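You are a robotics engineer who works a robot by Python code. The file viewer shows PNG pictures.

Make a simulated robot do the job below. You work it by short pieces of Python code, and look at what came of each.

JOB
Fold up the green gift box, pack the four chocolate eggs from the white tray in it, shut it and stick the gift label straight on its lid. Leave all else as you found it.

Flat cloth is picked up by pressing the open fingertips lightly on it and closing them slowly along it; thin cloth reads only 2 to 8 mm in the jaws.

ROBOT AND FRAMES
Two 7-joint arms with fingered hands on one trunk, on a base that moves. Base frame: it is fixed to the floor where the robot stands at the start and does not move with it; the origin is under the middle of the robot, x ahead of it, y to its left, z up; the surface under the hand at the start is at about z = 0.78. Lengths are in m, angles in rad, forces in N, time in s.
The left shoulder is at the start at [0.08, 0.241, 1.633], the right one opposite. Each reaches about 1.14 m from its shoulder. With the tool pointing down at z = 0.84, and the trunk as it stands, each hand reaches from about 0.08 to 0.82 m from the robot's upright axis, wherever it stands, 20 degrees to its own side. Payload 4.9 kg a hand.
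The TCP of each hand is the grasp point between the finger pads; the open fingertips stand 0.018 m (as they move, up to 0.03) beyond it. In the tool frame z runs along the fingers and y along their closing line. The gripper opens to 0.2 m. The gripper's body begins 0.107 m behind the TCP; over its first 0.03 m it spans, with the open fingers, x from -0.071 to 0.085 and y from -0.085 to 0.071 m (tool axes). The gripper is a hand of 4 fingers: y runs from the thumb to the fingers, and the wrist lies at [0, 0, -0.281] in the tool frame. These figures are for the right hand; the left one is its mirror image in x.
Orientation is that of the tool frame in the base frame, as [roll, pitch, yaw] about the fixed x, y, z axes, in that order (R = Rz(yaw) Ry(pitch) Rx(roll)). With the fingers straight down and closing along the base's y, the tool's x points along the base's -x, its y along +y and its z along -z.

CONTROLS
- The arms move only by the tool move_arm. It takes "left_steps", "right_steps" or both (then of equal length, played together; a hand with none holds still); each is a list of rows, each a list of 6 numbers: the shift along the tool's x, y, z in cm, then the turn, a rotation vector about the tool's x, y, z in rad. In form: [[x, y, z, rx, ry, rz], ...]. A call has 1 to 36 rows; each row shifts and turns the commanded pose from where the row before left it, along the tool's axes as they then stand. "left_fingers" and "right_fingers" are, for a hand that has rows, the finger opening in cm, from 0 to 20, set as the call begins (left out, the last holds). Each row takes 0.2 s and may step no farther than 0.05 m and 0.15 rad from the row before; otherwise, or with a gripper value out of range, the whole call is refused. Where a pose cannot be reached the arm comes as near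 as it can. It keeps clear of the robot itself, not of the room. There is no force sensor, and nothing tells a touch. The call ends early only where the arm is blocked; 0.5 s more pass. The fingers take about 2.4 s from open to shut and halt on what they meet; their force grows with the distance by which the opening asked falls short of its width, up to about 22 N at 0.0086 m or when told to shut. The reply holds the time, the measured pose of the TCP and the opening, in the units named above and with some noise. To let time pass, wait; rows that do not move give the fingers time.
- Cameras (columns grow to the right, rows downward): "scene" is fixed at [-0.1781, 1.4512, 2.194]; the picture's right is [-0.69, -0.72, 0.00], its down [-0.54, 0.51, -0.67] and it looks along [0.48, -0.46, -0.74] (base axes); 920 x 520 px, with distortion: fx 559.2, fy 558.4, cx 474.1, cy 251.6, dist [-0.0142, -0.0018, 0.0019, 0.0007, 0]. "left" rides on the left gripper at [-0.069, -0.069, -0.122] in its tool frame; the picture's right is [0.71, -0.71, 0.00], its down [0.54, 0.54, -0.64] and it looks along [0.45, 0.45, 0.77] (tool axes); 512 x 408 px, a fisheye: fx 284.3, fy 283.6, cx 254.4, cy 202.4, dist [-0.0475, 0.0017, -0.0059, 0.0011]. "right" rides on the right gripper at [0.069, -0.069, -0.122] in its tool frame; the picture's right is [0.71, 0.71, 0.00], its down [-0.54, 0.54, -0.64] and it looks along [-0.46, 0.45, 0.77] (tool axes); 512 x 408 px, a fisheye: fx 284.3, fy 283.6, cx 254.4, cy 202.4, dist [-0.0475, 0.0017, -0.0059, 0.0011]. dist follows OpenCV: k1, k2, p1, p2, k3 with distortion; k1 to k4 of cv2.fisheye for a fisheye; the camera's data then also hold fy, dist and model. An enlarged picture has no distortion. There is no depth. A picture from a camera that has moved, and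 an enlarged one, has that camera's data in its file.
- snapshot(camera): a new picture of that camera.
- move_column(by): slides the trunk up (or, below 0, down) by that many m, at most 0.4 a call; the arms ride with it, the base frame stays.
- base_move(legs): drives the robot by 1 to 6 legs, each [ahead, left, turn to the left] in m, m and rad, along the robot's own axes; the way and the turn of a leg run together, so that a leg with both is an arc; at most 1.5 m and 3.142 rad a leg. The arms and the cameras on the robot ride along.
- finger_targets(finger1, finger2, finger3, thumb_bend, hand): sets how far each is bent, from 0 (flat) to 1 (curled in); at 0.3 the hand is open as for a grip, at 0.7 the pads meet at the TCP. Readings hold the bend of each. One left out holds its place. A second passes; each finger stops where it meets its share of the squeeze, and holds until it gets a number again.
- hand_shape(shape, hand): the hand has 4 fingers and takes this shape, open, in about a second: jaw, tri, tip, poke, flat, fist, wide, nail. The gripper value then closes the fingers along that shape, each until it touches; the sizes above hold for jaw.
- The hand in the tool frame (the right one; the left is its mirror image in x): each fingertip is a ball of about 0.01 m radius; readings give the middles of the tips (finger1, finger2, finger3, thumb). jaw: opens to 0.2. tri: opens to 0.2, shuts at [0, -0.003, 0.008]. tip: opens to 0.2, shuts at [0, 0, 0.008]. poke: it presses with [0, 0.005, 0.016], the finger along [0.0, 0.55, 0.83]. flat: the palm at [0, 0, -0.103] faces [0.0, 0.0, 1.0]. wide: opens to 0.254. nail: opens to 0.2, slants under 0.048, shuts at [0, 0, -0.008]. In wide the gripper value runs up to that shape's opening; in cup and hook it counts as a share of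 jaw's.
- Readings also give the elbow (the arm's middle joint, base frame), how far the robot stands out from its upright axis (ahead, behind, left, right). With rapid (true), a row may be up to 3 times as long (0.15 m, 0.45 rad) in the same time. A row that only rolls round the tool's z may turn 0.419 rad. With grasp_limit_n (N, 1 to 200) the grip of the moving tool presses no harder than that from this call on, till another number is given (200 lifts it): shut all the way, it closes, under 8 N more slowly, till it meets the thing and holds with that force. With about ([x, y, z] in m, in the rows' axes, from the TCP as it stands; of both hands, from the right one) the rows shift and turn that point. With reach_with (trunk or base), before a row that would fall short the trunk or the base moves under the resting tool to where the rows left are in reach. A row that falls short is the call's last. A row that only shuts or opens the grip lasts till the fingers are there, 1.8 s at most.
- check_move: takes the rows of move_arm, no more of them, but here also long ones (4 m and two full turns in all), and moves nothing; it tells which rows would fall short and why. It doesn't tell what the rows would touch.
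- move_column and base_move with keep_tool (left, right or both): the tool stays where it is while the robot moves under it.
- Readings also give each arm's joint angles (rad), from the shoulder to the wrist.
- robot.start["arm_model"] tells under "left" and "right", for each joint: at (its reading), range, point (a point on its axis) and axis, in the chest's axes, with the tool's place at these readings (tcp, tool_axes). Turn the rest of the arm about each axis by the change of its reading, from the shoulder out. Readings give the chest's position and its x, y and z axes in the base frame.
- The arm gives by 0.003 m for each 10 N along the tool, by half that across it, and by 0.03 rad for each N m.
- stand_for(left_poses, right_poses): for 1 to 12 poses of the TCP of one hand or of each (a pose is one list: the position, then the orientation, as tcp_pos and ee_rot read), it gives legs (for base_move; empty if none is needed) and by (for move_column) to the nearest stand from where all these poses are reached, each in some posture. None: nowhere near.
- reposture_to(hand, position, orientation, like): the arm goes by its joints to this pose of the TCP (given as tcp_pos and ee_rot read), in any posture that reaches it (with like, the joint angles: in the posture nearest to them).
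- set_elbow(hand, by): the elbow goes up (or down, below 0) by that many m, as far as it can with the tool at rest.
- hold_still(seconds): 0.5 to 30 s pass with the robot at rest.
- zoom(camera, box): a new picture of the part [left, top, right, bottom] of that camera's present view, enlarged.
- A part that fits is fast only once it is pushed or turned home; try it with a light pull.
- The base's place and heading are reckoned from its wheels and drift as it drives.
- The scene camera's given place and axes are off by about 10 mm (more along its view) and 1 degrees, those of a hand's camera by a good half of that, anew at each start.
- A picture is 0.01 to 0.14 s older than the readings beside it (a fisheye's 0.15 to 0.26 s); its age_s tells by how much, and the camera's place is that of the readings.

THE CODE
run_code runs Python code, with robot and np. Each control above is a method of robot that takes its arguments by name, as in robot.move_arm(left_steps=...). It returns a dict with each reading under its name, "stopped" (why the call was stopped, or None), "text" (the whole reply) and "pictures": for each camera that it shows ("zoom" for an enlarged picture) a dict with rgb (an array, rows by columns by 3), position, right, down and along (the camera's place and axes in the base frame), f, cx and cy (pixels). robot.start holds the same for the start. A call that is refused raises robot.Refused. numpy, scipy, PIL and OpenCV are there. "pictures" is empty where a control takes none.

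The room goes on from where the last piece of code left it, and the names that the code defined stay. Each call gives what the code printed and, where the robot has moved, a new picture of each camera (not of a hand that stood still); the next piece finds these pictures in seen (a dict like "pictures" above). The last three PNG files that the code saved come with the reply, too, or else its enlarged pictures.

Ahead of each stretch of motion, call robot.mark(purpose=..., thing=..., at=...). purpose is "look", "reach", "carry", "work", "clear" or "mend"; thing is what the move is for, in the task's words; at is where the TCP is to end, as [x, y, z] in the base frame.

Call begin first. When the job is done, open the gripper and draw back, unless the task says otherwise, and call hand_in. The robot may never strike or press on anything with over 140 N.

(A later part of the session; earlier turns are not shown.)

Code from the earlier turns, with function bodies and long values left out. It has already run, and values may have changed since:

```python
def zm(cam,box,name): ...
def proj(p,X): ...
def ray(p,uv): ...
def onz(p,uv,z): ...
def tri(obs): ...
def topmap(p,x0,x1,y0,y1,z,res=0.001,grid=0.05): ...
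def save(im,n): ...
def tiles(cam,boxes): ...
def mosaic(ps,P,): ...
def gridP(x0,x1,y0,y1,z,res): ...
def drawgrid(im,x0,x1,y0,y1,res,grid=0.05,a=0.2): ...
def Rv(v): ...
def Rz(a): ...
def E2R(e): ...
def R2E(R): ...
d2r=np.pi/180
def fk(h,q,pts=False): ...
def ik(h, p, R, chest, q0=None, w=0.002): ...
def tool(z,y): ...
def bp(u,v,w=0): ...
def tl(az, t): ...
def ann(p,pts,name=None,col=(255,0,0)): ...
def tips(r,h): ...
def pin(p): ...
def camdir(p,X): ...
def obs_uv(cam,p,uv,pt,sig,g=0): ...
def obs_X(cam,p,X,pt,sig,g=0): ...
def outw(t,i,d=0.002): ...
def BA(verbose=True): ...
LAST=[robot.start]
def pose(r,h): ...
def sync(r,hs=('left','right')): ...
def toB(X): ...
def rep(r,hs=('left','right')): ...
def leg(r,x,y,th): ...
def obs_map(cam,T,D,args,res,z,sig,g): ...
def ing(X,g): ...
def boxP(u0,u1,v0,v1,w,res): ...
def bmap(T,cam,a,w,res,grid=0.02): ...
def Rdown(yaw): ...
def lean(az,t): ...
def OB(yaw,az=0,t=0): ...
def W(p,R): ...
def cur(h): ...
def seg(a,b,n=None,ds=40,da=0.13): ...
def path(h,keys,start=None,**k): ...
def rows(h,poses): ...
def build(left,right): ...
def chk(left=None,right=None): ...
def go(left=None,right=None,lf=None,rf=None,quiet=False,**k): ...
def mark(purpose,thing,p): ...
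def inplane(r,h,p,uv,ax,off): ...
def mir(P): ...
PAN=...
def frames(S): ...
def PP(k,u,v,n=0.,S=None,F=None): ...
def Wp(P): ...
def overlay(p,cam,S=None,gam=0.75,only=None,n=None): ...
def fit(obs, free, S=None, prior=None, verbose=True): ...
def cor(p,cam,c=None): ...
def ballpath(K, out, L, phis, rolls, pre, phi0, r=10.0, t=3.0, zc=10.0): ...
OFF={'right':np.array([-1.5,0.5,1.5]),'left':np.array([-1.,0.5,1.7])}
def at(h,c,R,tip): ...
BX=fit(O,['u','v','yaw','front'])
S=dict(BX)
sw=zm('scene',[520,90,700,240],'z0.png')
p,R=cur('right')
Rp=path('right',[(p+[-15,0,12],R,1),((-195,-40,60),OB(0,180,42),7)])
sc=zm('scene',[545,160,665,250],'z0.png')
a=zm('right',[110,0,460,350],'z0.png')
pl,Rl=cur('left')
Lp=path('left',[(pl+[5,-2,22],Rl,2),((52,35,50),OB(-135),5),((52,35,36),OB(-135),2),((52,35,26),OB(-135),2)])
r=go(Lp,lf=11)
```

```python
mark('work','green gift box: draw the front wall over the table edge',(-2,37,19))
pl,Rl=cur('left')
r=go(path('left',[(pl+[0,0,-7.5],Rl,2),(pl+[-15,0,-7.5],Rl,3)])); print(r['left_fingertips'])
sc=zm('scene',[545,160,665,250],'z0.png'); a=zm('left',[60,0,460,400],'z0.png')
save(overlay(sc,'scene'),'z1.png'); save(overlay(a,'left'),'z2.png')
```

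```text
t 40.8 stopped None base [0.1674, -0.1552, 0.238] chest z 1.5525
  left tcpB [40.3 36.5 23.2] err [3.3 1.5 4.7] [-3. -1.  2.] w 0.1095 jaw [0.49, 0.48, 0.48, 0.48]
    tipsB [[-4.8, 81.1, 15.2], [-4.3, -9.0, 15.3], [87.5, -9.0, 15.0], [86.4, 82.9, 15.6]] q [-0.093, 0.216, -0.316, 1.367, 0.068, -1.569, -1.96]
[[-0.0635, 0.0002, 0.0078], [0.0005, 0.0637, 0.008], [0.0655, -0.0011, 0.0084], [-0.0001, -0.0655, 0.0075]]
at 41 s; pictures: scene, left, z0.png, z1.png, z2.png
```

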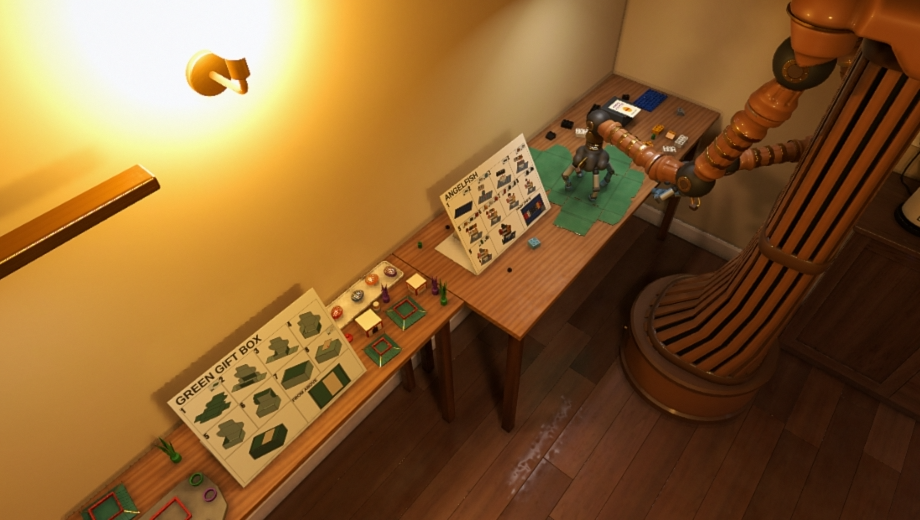

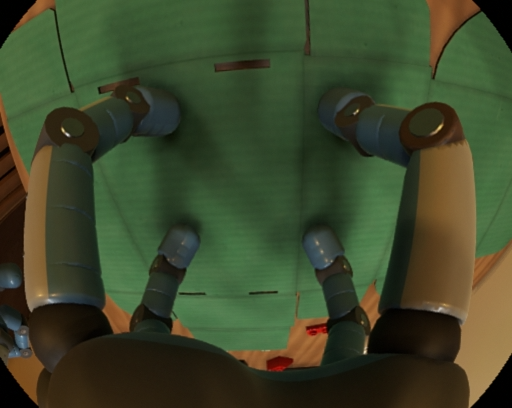

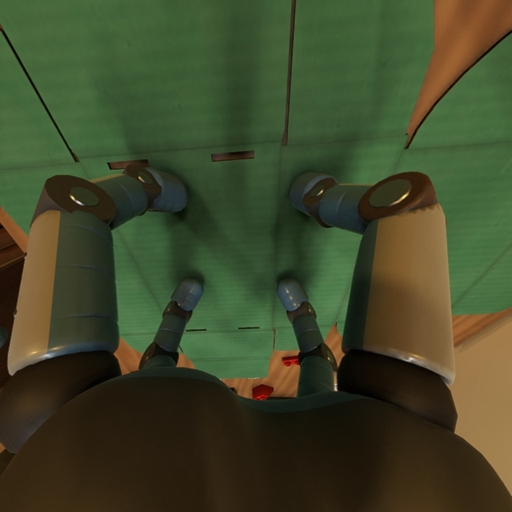

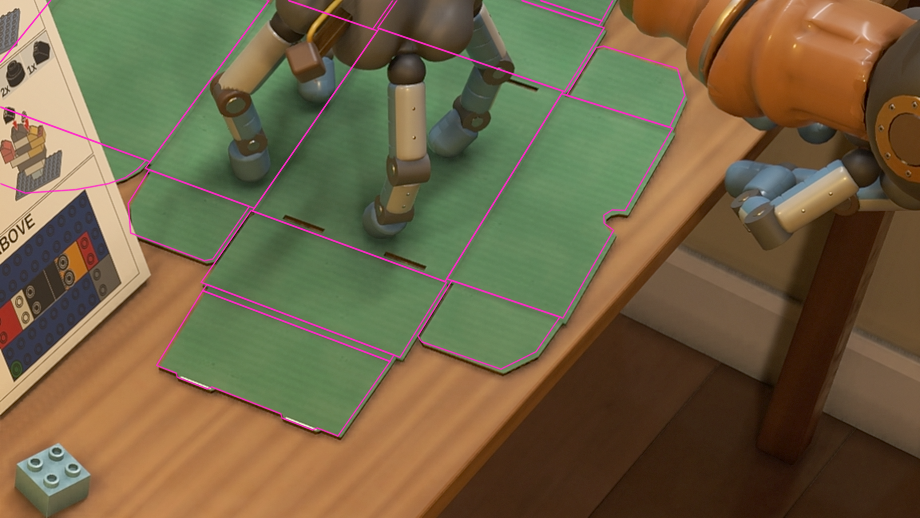

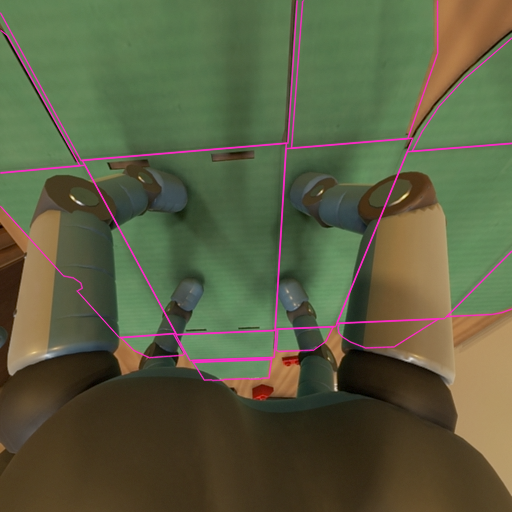

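```python
r=LAST[0]; p=robot.snapshot(camera='right')['pictures']['right']
for n,uv,ax,off in (('f1 PIP',(440,127),1,-.011),('f1 DIP',(337,145),1,-.011),('th PIP',(203,232),0,.011),('th DIP',(258,197),0,.011)): print(n,inplane(r,'right',p,uv,ax,off).round(1))
FB=np.array([58.,-112.]); FL=(65.,39.,30.)
def fing2d(tip,slant):
    tip=np.array(tip,float); D=tip-FL[2]*np.array([-np.sin(slant*d2r),np.cos(slant*d2r)]); d=D-FB; L=min(np.linalg.norm(d),FL[0]+FL[1]-1e-3)
    a=np.arccos((FL[0]**2+L*L-FL[1]**2)/(2*FL[0]*L)); b=np.arctan2(d[0],d[1])+a
    return [FB,FB+FL[0]*np.array([np.sin(b),np.cos(b)]),D,tip]
def jaw2d(w): rr=w/2+10; return fing2d((rr,8),np.interp(rr,[10,25,64,110],[48,46,33,-4]))
BEND={0:((145,-12.5),-36),0.27:((114,7.7),-8),0.3:((110,8),-4),0.48:((60,17),34),0.7:((10,8),48),0.76:((0.7,-4),62),0.84:((-15,-20),82),0.92:((-27,-38),103),1.0:((-26,-56),125)}
def bend2d(b):
    k=sorted(BEND); return fing2d([np.interp(b,k,[BEND[x][0][i] for x in k]) for i in (0,1)],np.interp(b,k,[BEND[x][1] for x in k]))
def shape2d(s,w=0):
    if s=='jaw': return [jaw2d(w)]*4
    if s=='tip': return [bend2d(0),jaw2d(w),bend2d(0),jaw2d(w)]
    if s=='nail': n=fing2d((w/2+10,-7.5),68); return [bend2d(0),n,bend2d(0),n]
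    if s=='poke': o=fing2d((31.5,-35.5),92); return [o,o,o,fing2d((-6,4.5),50)]
def spheres(h,P,sh):
    p,R=P; sx=1 if h=='right' else -1; dirs=[(sx,0),(0,1),(-sx,0),(0,-1)]; out=[]; names=[]
    for nm,d,F in zip(('f1','f2','f3','th'),dirs,sh):
        for j,(a,b) in enumerate(zip(F[:-1],F[1:])):
            for s in np.linspace(0,1,5 if j<2 else 4)[(0 if j==0 else 1):]:
                q=a+(b-a)*s; out.append([d[0]*q[0],d[1]*q[0],q[1],(10.5 if (j==2 and s==1) else 12) if j>0 else 13.5]); names.append(nm+'pmd'[j]+('T' if j==2 and s==1 else ''))
    for a in np.arange(8)*np.pi/4: out.append([42*np.cos(a),42*np.sin(a),-134,29]); names.append('palm')
    for z,rr in ((-140,37),(-175,42),(-210,32),(-245,32),(-281,45)): out.append([0,0,z,rr]); names.append('wrist' if z<-150 else 'palm')
    out.append([sx*69,-69,-126,17]); names.append('cam'); out.append([sx*50,-50,-150,12]); names.append('cam')
    A=np.array(out,float); return A[:,:3]@R.T+np.array(p,float),A[:,3],names
def hh(Pl,sl,Pr,sr):
    a,ra,na=spheres('left',Pl,sl); b,rb,nb=spheres('right',Pr,sr)
    D=np.linalg.norm(a[:,None]-b[None],axis=2)-ra[:,None]-rb[None]; i,j=np.unravel_index(D.argmin(),D.shape); return round(float(D[i,j]),1),na[i],nb[j]
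def polyd(Q,poly):
    P=np.array(poly,float); A=P; Bq=np.roll(P,-1,0); E=Bq-A
    t=np.clip(((Q[:,None]-A)*E).sum(2)/(E*E).sum(1),0,1); d=np.linalg.norm(Q[:,None]-A-t[...,None]*E,axis=2).min(1)
    c=((A[:,1]>Q[:,None,1])!=(Bq[:,1]>Q[:,None,1]))&(Q[:,None,0]<E[:,0]*(Q[:,None,1]-A[:,1])/np.where(E[:,1]==0,1e-9,E[:,1])+A[:,0])
    return np.where(c.sum(1)%2==1,0,d)
CARD=np.array([[96,203,0],[135,619,0],[282,603,262],[243,187,262.]])
BRICKS=[(-137,-250,25,26),(124,-191,18,14),(-25,-318,34,26),(20,-318,22,26),(88,-305,24,26),(215,-258,36,26),(305,-165,24,26),(287,-290,28,26),(-130,-352,30,26),(48,400,24,26)]
def envd(h,P,sh,S=None,skip=(),top=4):
    a,ra,na=spheres(h,P,sh); F=frames(S or BX); out=[]; m=np.array([n not in skip for n in na])
    def add(d,what):
        d=np.where(m,d,1e4); i=d.argmin(); out.append((round(float(d[i]),1),na[i],what))
    for k,(par,hp,ax,poly) in PAN.items():
        R,t=F[k]; Q=(a-t)@R; add(np.hypot(polyd(Q[:,:2],poly),np.maximum(np.abs(Q[:,2])-1.5,0))-ra,k)
    eu=-163.5+0.098*a[:,1]; add(np.hypot(np.maximum(eu-a[:,0],0),np.maximum(a[:,2],0))-ra,'table')
    e1=CARD[1]-CARD[0]; e1=e1/np.linalg.norm(e1); e2=CARD[3]-CARD[0]; e2=e2-e1*(e1@e2); e2/=np.linalg.norm(e2); Rc=np.stack([e1,e2,np.cross(e1,e2)],1)
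    Q=(a-CARD[0])@Rc; add(np.hypot(polyd(Q[:,:2],((CARD-CARD[0])@Rc)[:,:2]),Q[:,2])-ra,'CARD')
    add(375+0.098*a[:,1]-a[:,0]-ra,'WALL')
    Bk=np.array(BRICKS,float); add((np.hypot(np.maximum(np.linalg.norm(a[:,None,:2]-Bk[None,:,:2],axis=2)-Bk[:,2],0),np.maximum(a[:,None,2]-Bk[:,3],0))).min(1)-ra,'BRICK')
    q=np.maximum(np.abs(a-[150,-445,45])-[70,65,50],0); add(np.linalg.norm(q,axis=1)-ra,'DISP')
    return sorted(out)[:top]
for s in ('poke',): print(np.round(shape2d(s)[0]),np.round(shape2d(s)[3]))
TP=np.array([0,6.3,4.1]); OFF['right']=np.array([-2.8,0.5,1.2])
BX.update(u=12.5)
K=PP('base',-66.5,-35); out=-frames(BX)['base'][0][:,0]
phis=[2,2,2.5,4,6,9,12,16,20,25,30]; rolls=[0,0,6,13,20,27,34,41,47,52,55]; pre=[2,4.5,5,5,5,5.5,5.5,6,6,6,6]
C=ballpath(K,out,77,phis,rolls,pre,2,r=10.5)
c0=ballpath(K,out,77,[2],[0],[-6],2,r=10.5)[0]; R0=OB(4,184,-8)
Rp=path('right',[at('right',c0+[-8,0,22],R0,TP)+(7,),at('right',c0+[0,0,5],R0,TP)+(1,),at('right',c0+[1,0,-0.3],R0,TP)+(1,),at('right',c0+[5,0,-0.3],R0,TP)+(1,)])
Rp+=[at('right',c,OB(4,184,-8+ro),TP) for c,ro in zip(C,rolls)]
for i,P in enumerate(Rp):
    S=dict(BX); S['front']=phis[i-10] if i>=10 else 2
    print(i,P[0].round(0),hh(cur('left'),shape2d('jaw',110),P,shape2d('poke')),envd('right',P,shape2d('poke'),S,skip=('thdT',),top=2))
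chk(right=Rp)
```

```text
f1 PIP [ 84.9 -11.  -54.9]
f1 DIP [ 55.1 -11.  -30. ]
th PIP [ 11.  -29.2 -54. ]
th DIP [ 11.   -4.7 -14.4]
[[  58. -112.]
 [  93.  -57.]
 [  61.  -34.]
 [  32.  -36.]] [[  58. -112.]
 [  33.  -52.]
 [  17.  -15.]
 [  -6.    4.]]
0 [-189.  -41.   57.] (114.7, 'f2p', 'f2m') [(50.1, 'thd', 'table'), (69.5, 'thd', 'front')]
1 [-183.  -43.   53.] (96.3, 'f2p', 'f2p') [(45.0, 'thd', 'table'), (63.0, 'thd', 'front')]
2 [-178.  -44.   50.] (76.4, 'f2p', 'f2p') [(40.3, 'thd', 'table'), (56.5, 'thd', 'front')]
3 [-172.  -46.   46.] (56.9, 'f2p', 'f2p') [(36.1, 'thd', 'table'), (50.1, 'thd', 'front')]
4 [-166.  -47.   43.] (38.7, 'f2p', 'f2p') [(32.6, 'thd', 'table'), (43.6, 'thd', 'front')]
5 [-160.  -48.   39.] (20.2, 'f2p', 'f2p') [(29.3, 'thd', 'table'), (37.1, 'thd', 'front')]
6 [-154.  -50.   36.] (4.7, 'f2p', 'f2p') [(26.1, 'thd', 'table'), (30.7, 'thd', 'front')]
7 [-146.  -50.   19.] (-0.2, 'f2p', 'f2p') [(9.1, 'thd', 'table'), (13.1, 'thd', 'front')]
8 [-145.  -50.   14.] (1.1, 'f2m', 'f2p') [(3.8, 'thd', 'table'), (9.4, 'thd', 'front')]
9 [-141.  -50.   14.] (-1.8, 'f2m', 'f2p') [(3.8, 'thd', 'table'), (6.0, 'thd', 'front')]
10 [-138.  -49.   14.] (-4.1, 'f2m', 'f2p') [(3.6, 'thd', 'front'), (3.8, 'thd', 'table')]
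11 [-136.  -49.   14.] (-5.7, 'f2m', 'f2p') [(1.7, 'thd', 'front'), (3.7, 'thd', 'table')]
12 [-136.  -49.   13.] (-5.5, 'f2p', 'f2p') [(0.9, 'thd', 'front'), (2.5, 'thd', 'table')]
13 [-137.  -49.   12.] (0.1, 'f2p', 'f2p') [(0.5, 'thd', 'front'), (2.2, 'thd', 'table')]
14 [-137.  -49.   13.] (10.7, 'f2p', 'f2p') [(0.2, 'thd', 'front'), (2.3, 'thd', 'table')]
15 [-137.  -49.   14.] (23.3, 'f2p', 'f2p') [(-0.0, 'thd', 'front'), (3.6, 'thd', 'table')]
16 [-136.  -49.   16.] (36.8, 'f2p', 'f2p') [(0.1, 'thd', 'front'), (4.8, 'thd', 'table')]
17 [-135.  -49.   18.] (49.5, 'f2p', 'f2m') [(0.1, 'thd', 'front'), (7.1, 'thd', 'table')]
18 [-133.  -49.   21.] (57.8, 'f2p', 'f2m') [(0.9, 'thd', 'front'), (9.7, 'thd', 'table')]
19 [-131.  -49.   25.] (62.6, 'f2p', 'f2m') [(1.9, 'thd', 'front'), (12.3, 'thm', 'table')]
20 [-128.  -48.   30.] (64.6, 'f2p', 'f2m') [(2.8, 'thd', 'front'), (15.7, 'thm', 'table')]
right_steps 21 max step 1.88 0.125
every row is in reach
right fingertips at the last pose, as now bent (base frame): [[0.551, -0.057, 0.836], [0.583, -0.082, 0.861], [0.571, -0.122, 0.836], [0.593, -0.079, 0.805]]
at 41 s; pictures: scene
```

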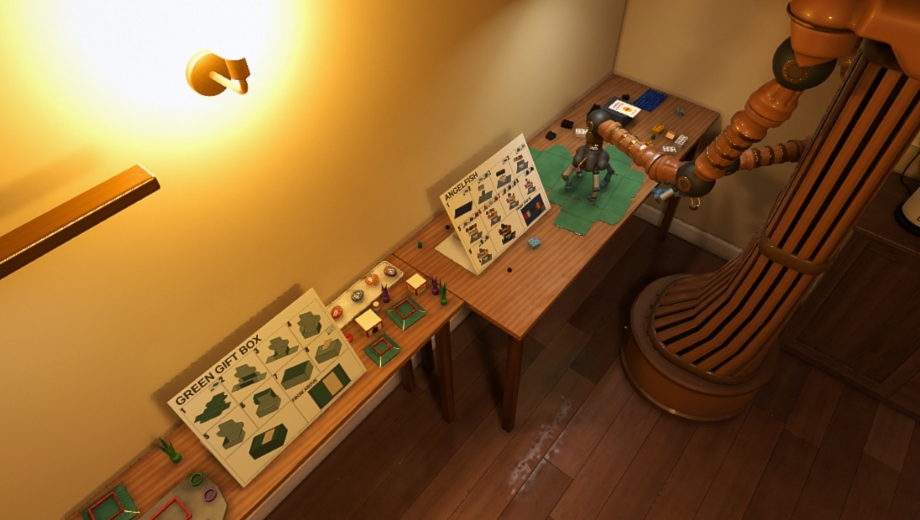

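```python
def shape2d(s,w=0):
    if s=='jaw': return [jaw2d(w)]*4
    if s=='tip': return [bend2d(0),jaw2d(w),bend2d(0),jaw2d(w)]
    if s=='nail': n=fing2d((w/2+10,-7.5),68); return [bend2d(0),n,bend2d(0),n]
    if s=='poke':
        o=[FB,np.array([87,-54.]),np.array([58,-29.]),np.array([31.5,-35.5])]
        return [o,o,o,[FB,np.array([29,-53.]),np.array([9,-20.]),np.array([-6.3,4.1])]]
pl,Rl=cur('left')
Lp=path('left',[(pl+[6,0,8],Rl,1),(pl+[33,-3,8],Rl,2),(pl+[34,-3,-1.5],Rl,2)])
print(min(hh(Lp[-1],shape2d('jaw',110),P,shape2d('poke')) for P in Rp[4:]), envd('left',Lp[-1],shape2d('jaw',110),skip=('f1dT','f2dT','f3dT','thdT'),top=6))
mark('work','green gift box: lift the front wall',Rp[-1][0])
r=go(Lp,Rp); print(r['right_fingertips'])
sc=zm('scene',[545,160,665,250],'z0.png'); a=zm('right',[110,0,460,350],'z0.png')
S=dict(BX); S['front']=30
save(overlay(sc,'scene',S),'z1.png'); save(overlay(a,'right',S),'z2.png')
```

```text
(26.8, 'f2p', 'f2p') [(2.5, 'f1d', 'base'), (2.5, 'f3d', 'back'), (5.5, 'f1d', 'table'), (17.0, 'f1d', 'oL'), (21.0, 'thd', 'eBL'), (21.6, 'thd', 'lid')]
t 46.2 stopped None base [0.1674, -0.1552, 0.238] chest z 1.553
  left tcpB [73.7 33.1 23.2] err [2.7 1.1 6.2] [-1. -2.  0.] w 0.1102 jaw [0.48, 0.48, 0.47, 0.48]
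    tipsB [[28.3, 78.3, 14.9], [28.2, -13.3, 14.9], [120.2, -12.3, 14.3], [120.0, 79.5, 15.7]] q [-0.105, 0.298, -0.316, 1.258, 0.089, -1.539, -1.958]
  right tcpB [-130.  -48.   32.] err [-2.1  0.3  1.9] [-2.  5.  0.] w 0.0 poke [0.75, 0.75, 0.75, 0.81]
    tipsB [[-159.8, -15.9, 58.1], [-133.6, -48.2, 82.5], [-155.7, -83.5, 58.3], [-123.9, -47.6, 26.0]] q [-0.127, -0.518, -0.412, 1.798, -0.796, -0.651, 0.829]
[[0.0341, 0.0002, -0.038], [0.0, 0.0343, -0.0373], [-0.0336, -0.0002, -0.0385], [0.0, -0.0002, 0.0086]]
at 46 s; pictures: scene, right, left, z0.png, z1.png, z2.png
```

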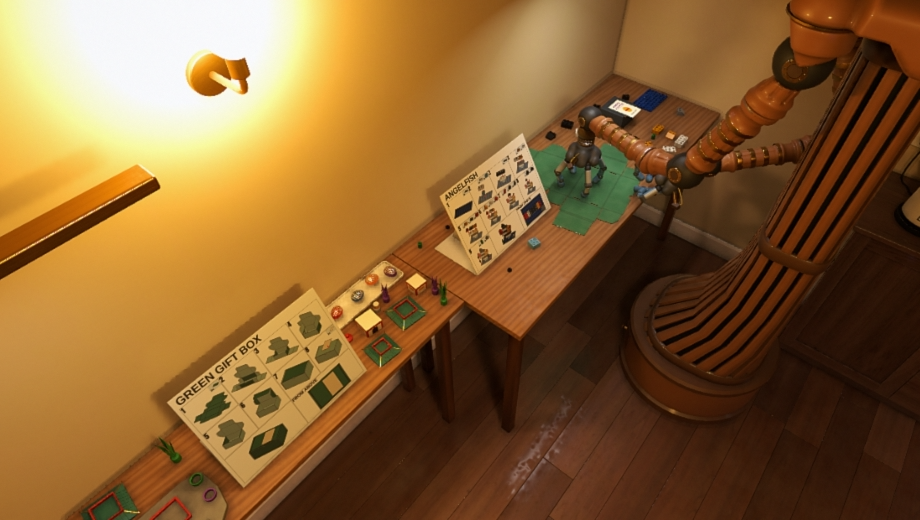

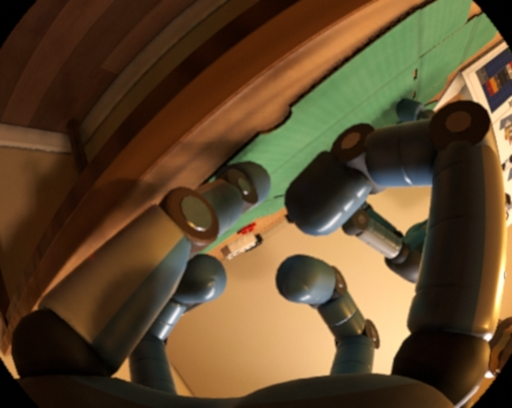

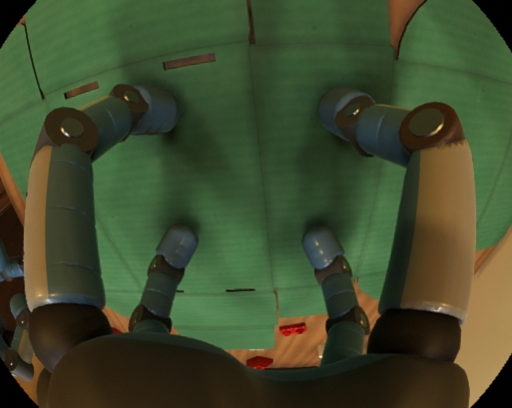

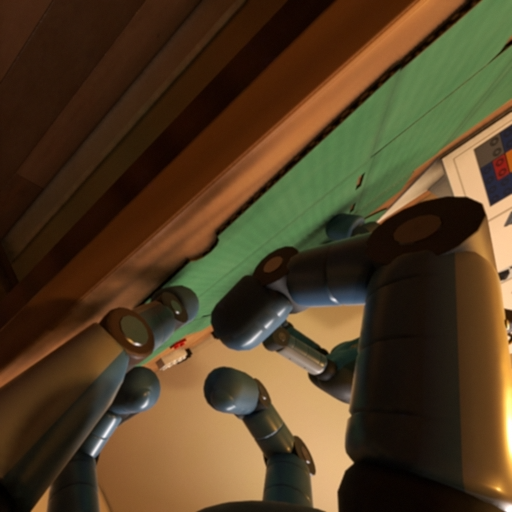

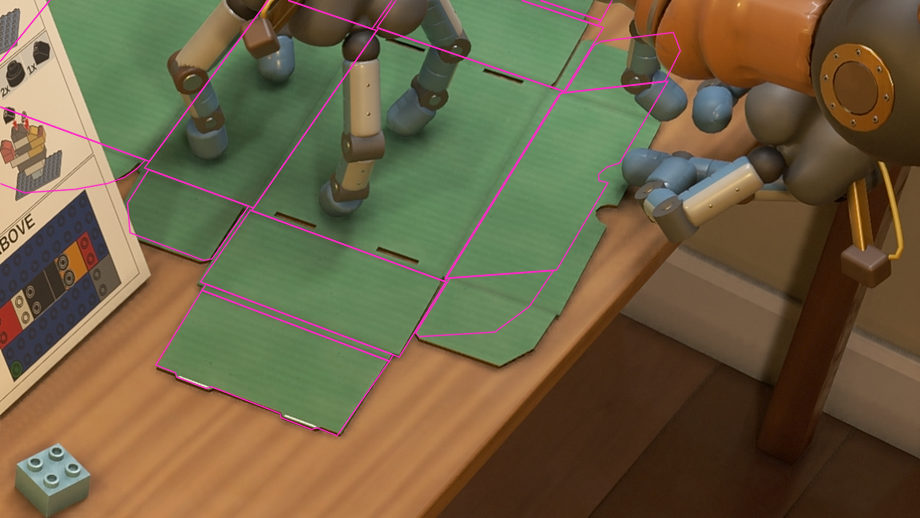

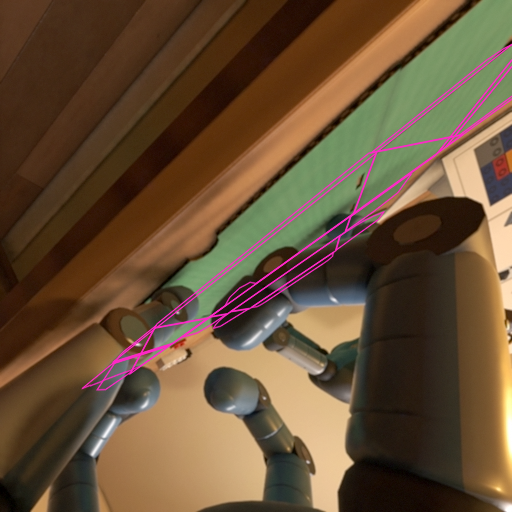

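```python
TP=np.array([0,0,8.5])
def shape2d(s,w=0):
    if s=='jaw': return [jaw2d(w)]*4
    if s=='tip': return [bend2d(0),jaw2d(w),bend2d(0),jaw2d(w)]
    if s=='nail': n=fing2d((w/2+10,-7.5),68); return [bend2d(0),n,bend2d(0),n]
    if s=='wide': return [fing2d((137,-9),-29)]*4
    if s=='poke':
        o=[FB,np.array([91,-56.]),np.array([61,-31.]),np.array([34,-38.])]
        return [o,o,o,[FB,np.array([37,-50.]),np.array([16,-17.]),np.array([0,8.5])]]
mark('mend','green gift box: hold the floor panel',(65,5,8))
pl,Rl=cur('left'); p,R=cur('right')
Lp=path('left',[(pl+[0,0,15],Rl,1),((65,5,45),OB(-131),2)])
Rp=path('right',[(p+[-25,0,14],R,1),((-225,-40,45),OB(0,180,50),3)])
r=go(Lp,Rp)
r=robot.hand_shape(shape='wide',hand='left'); rep(r,['left']); print(r['left_fingertips'])
```

```text
t 48.5 stopped None base [0.1674, -0.1553, 0.238] chest z 1.5532
  left tcpB [64.5  7.2 46.6] err [-0.5  2.2  1.6] [ 1.  2. -8.] w 0.1101 jaw [0.48, 0.48, 0.48, 0.48]
    tipsB [[15.2, 50.2, 37.8], [21.9, -41.9, 38.3], [112.9, -35.1, 38.7], [107.7, 56.4, 39.1]] q [-0.143, 0.297, -0.321, 1.318, 0.093, -1.599, -1.845]
  right tcpB [-228.9  -39.1   47.2] err [-3.9  0.9  2.2] [-1.  2.  4.] w 0.0 poke [0.75, 0.75, 0.75, 0.81]
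    tipsB [[-258.0, -5.1, 71.8], [-235.4, -39.1, 97.5], [-258.4, -72.8, 71.9], [-222.5, -39.1, 41.5]] q [-0.417, -0.604, -0.44, 1.829, -1.143, -0.852, 1.328]
t 49.4 stopped None base [0.1674, -0.1553, 0.238] chest z 1.5532
  left tcpB [64.5  7.1 46.7] err [-0.5  2.1  1.7] [ 1.  2. -8.] w 0.2195 wide [0.12, 0.12, 0.12, 0.32]
    tipsB [[-37.4, 96.6, 56.0], [-25.9, -96.6, 54.7], [166.9, -84.2, 54.1], [150.6, 104.2, 52.1]] q [-0.143, 0.297, -0.321, 1.318, 0.093, -1.599, -1.845]
[[-0.1356, 0.0003, -0.009], [0.0009, 0.1375, -0.0079], [0.1372, 0.0007, -0.0077], [0.0003, -0.1298, -0.0055]]
at 50 s; pictures: scene, right, left
```

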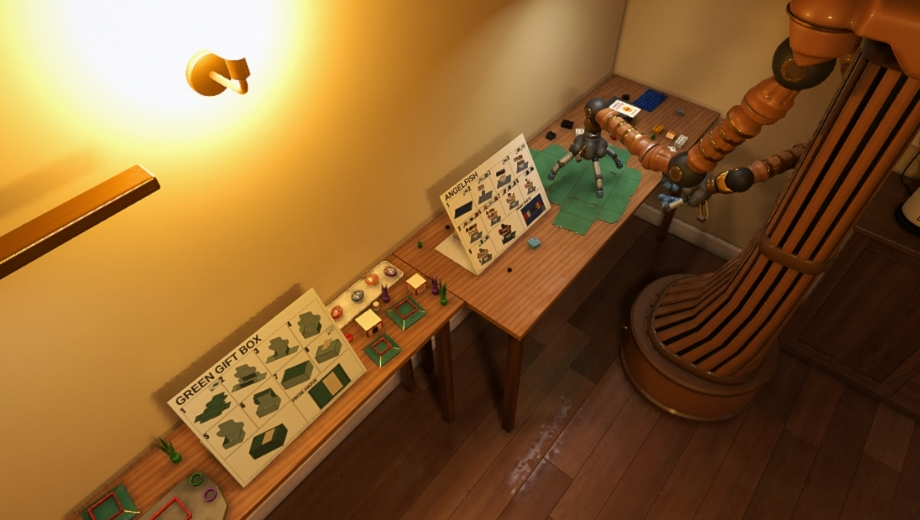

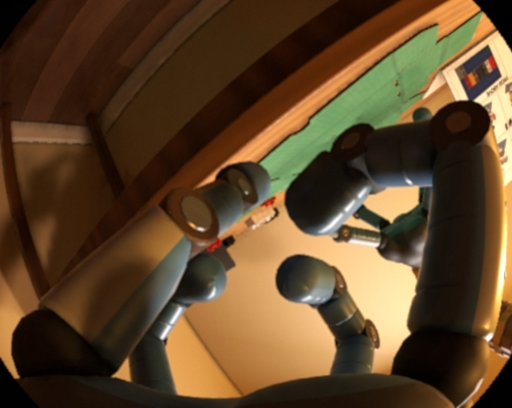

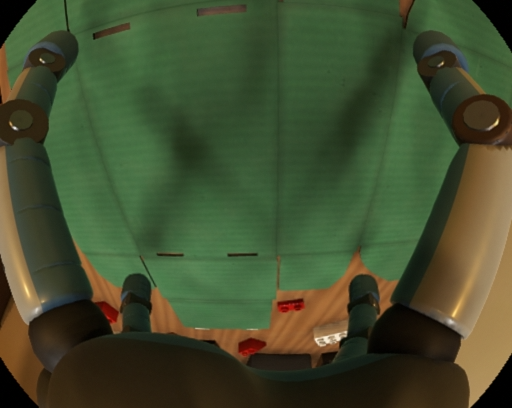

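```python
a=zm('left',[40,0,470,380],'z0.png'); 
BX.update(u=16.5,v=-2.5,yaw=4.6); save(overlay(a,'left'),'z3.png')
mark('work','green gift box: draw the front wall over the table edge',(45,5,4))
pl,Rl=cur('left')
r=go(path('left',[(pl+[0,0,-34],Rl,2),(pl+[0,0,-43.5],Rl,3),(pl+[-20,0,-43.5],Rl,3)])); print(r['left_fingertips'])
sc=zm('scene',[545,160,665,250],'z0.png')
save(overlay(sc,'scene'),'z1.png')
```

```text
t 51.6 stopped None base [0.1674, -0.1553, 0.238] chest z 1.5532
  left tcpB [43.8  4.3  3.2] err [-1.2 -0.7  1.7] [-4. -1. -7.] w 0.2536 wide [0.11, 0.11, 0.11, 0.0]
    tipsB [[-60.0, 95.5, 12.0], [-47.7, -99.2, 12.5], [146.9, -86.0, 12.6], [135.1, 106.8, 14.9]] q [-0.148, 0.264, -0.33, 1.257, 0.086, -1.506, -1.838]
[[-0.1381, 0.0003, -0.0092], [-0.0002, 0.1382, -0.0089], [0.1371, -0.0004, -0.009], [0.0008, -0.1372, -0.0121]]
at 52 s; pictures: scene, left, z3.png, z0.png, z1.png
```

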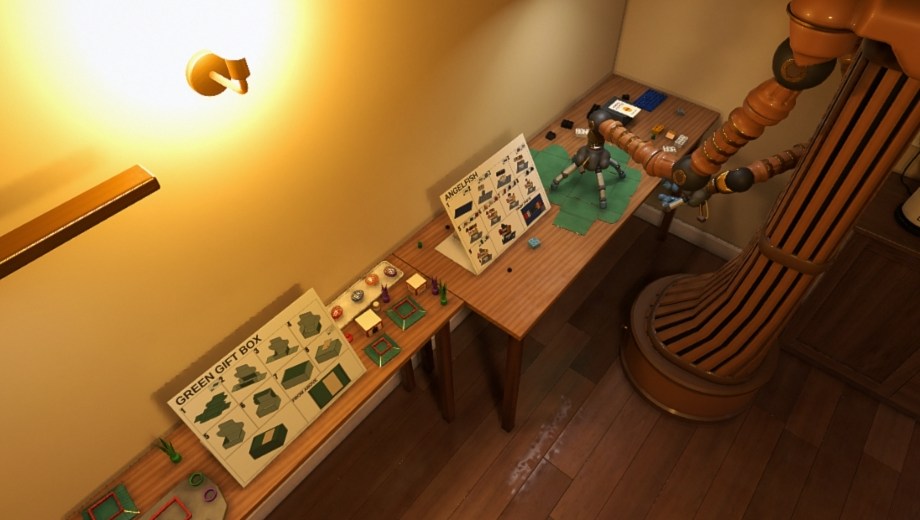

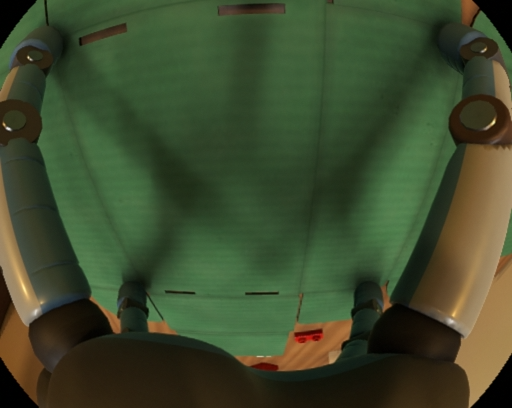

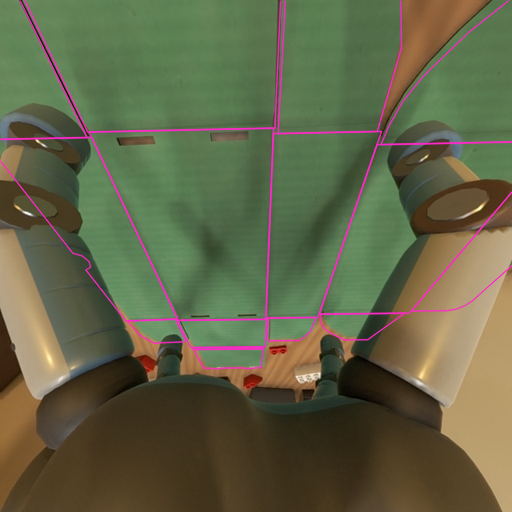

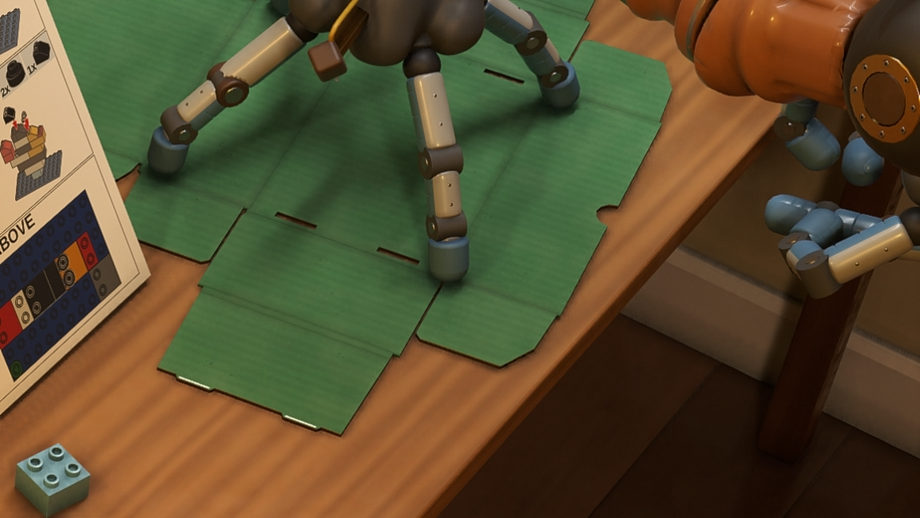

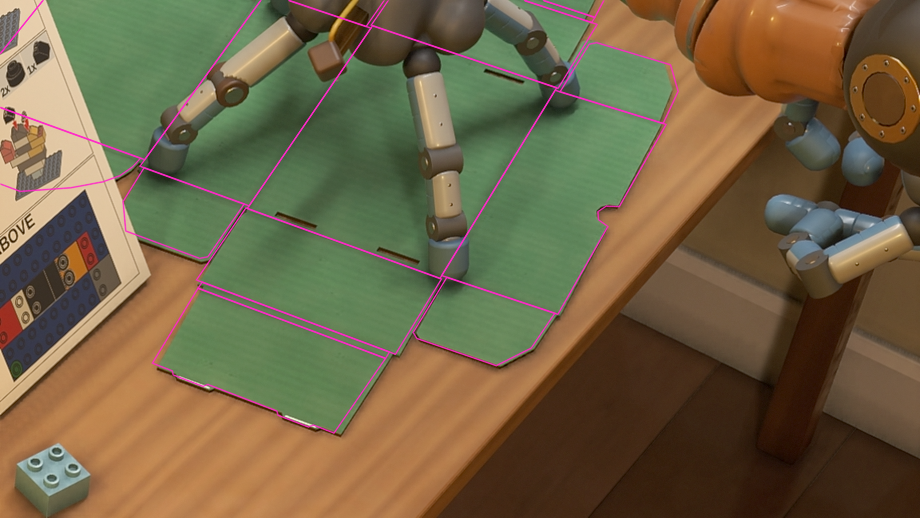

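```python
pl,Rl=cur('left')
r=go(path('left',[(pl+[0,0,-4],Rl,2),(pl+[-18,0,-4],Rl,3)])); print(r['left_fingertips'])
sc=zm('scene',[545,160,665,250],'z0.png')
save(overlay(sc,'scene'),'z1.png')
```

```text
t 53.1 stopped None base [0.1674, -0.1552, 0.238] chest z 1.5535
  left tcpB [29.3  5.2  2.3] err [2.3 0.2 4.8] [-6.  5. -4.] w 0.2536 wide [0.1, 0.12, 0.11, 0.0]
    tipsB [[-75.0, 96.9, 13.2], [-59.3, -97.3, 10.9], [132.6, -85.4, 10.9], [120.3, 107.9, 13.4]] q [-0.145, 0.232, -0.33, 1.295, 0.084, -1.517, -1.834]
[[-0.1389, -0.0002, -0.0109], [0.0008, 0.1355, -0.0076], [0.1374, 0.0001, -0.0086], [0.0008, -0.1372, -0.0121]]
at 53 s; pictures: scene, left, z0.png, z1.png
```

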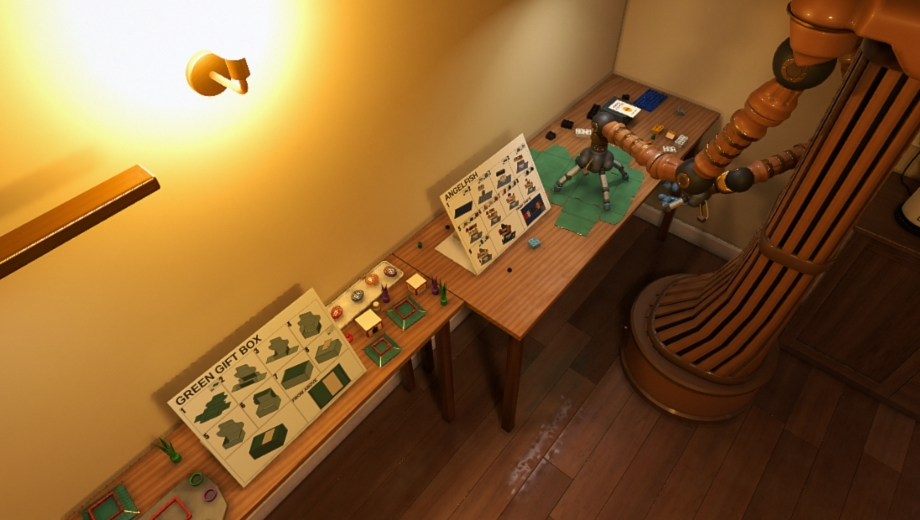

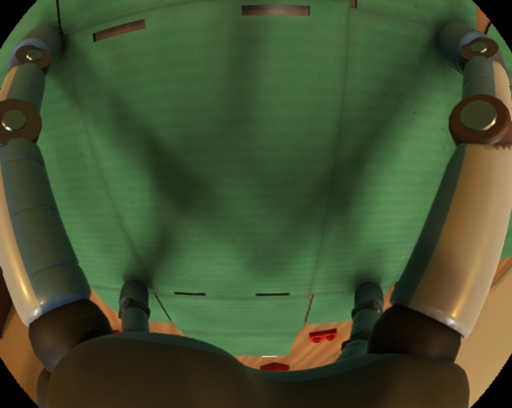

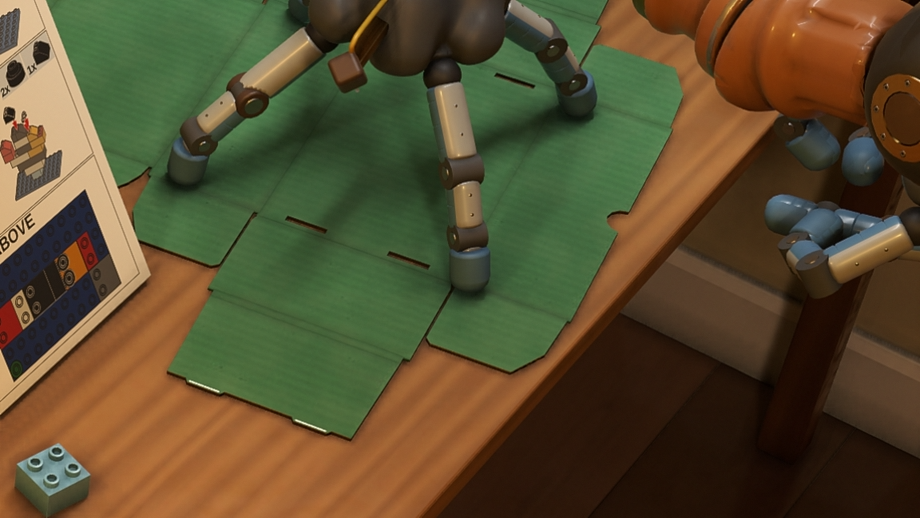

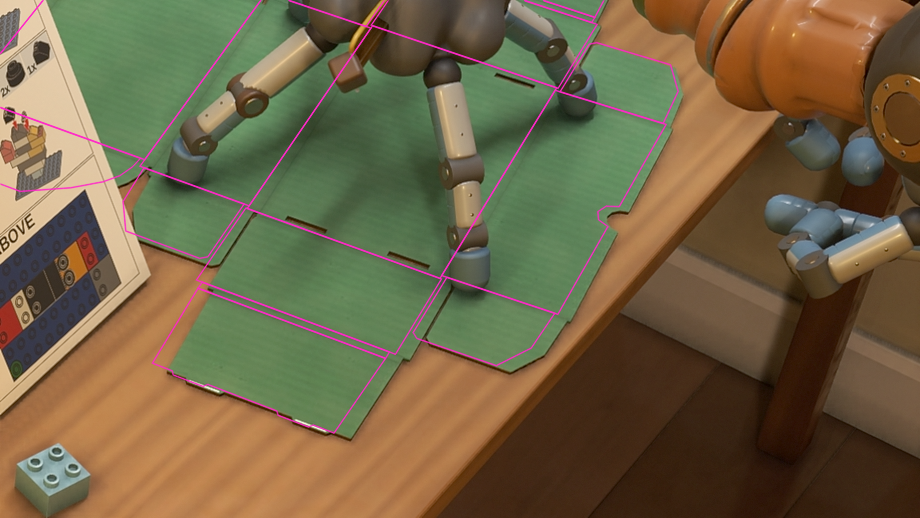

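```python
pl,Rl=cur('left')
r=go(path('left',[(pl+[-28,0,0],Rz(-1.5*d2r)@Rl,5)])); print(r['left_fingertips'])
sc=zm('scene',[545,160,665,250],'z0.png')
S=dict(BX); S.update(u=-19,yaw=3.6)
save(overlay(sc,'scene',S),'z1.png')
```

```text
t 54.6 stopped None base [0.1674, -0.1553, 0.238] chest z 1.5535
  left tcpB [0.7 4.6 1.8] err [ 1.7 -0.4  4.3] [-2.  5. -3.] w 0.2539 wide [0.11, 0.1, 0.11, 0.0]
    tipsB [[-101.6, 97.7, 11.3], [-93.5, -97.7, 11.5], [101.8, -88.5, 10.1], [94.3, 105.0, 13.3]] q [-0.141, 0.168, -0.339, 1.379, 0.059, -1.536, -1.847]
[[-0.1383, 0.0009, -0.0092], [0.0, 0.1392, -0.0091], [0.1374, 0.0001, -0.0086], [0.0008, -0.1372, -0.0121]]
at 55 s; pictures: scene, left, z0.png, z1.png
```

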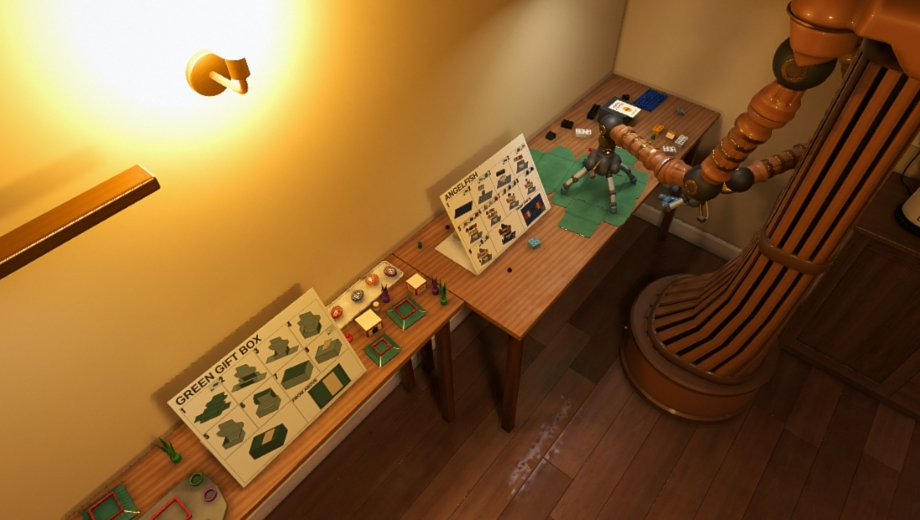

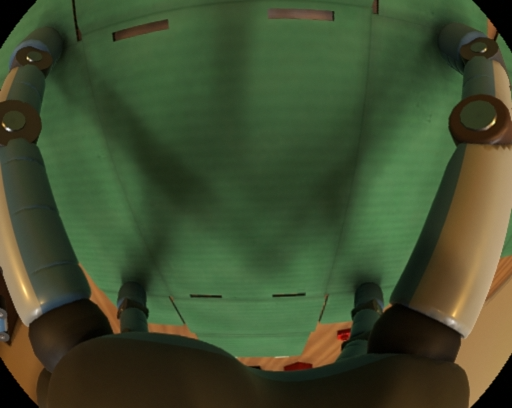

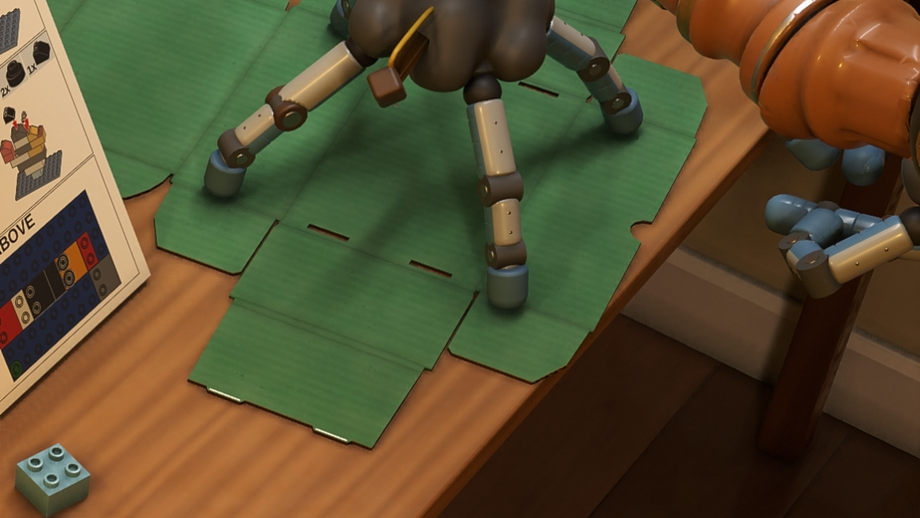

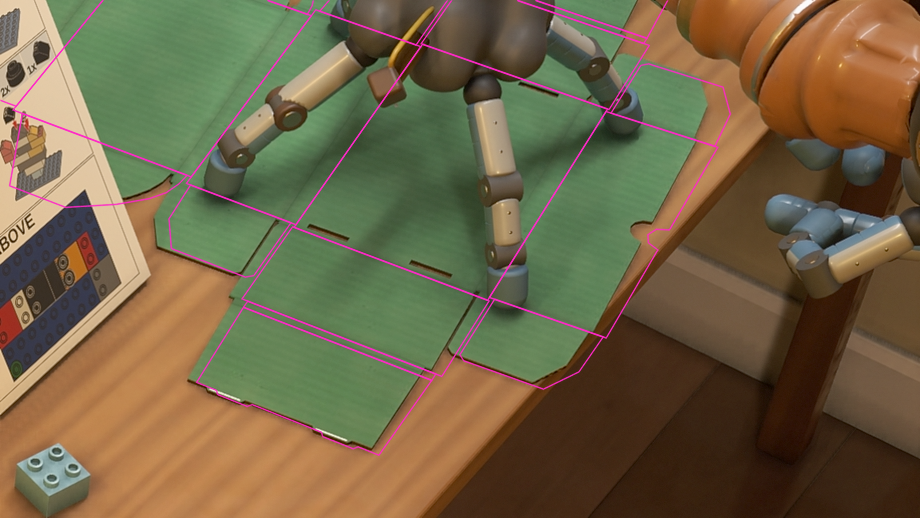

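```python
pl,Rl=cur('left')
r=go(path('left',[(pl+[-44,0,0],Rz(-2.0*d2r)@Rl,7)])); print(r['left_fingertips'])
sc=zm('scene',[545,160,665,250],'z0.png'); a=zm('right',[110,0,460,350],'z2.png')
S=dict(BX); S.update(u=-35,yaw=4)
save(overlay(sc,'scene',S),'z1.png')
```

```text
t 56.5 stopped None base [0.1674, -0.1552, 0.238] chest z 1.5522
  left tcpB [-44.5   5.3   2.6] err [0.5 0.3 5.1] [-5.  4.  1.] w 0.2538 wide [0.1, 0.11, 0.11, 0.0]
    tipsB [[-144.0, 102.5, 11.3], [-139.4, -93.3, 12.5], [53.6, -90.9, 11.3], [52.1, 102.8, 13.8]] q [-0.138, 0.066, -0.346, 1.496, 0.03, -1.559, -1.869]
[[-0.1391, 0.0003, -0.0088], [0.0013, 0.1369, -0.009], [0.1374, 0.0001, -0.0086], [0.0008, -0.1372, -0.0121]]
at 56 s; pictures: scene, left, z0.png, z2.png, z1.png
```

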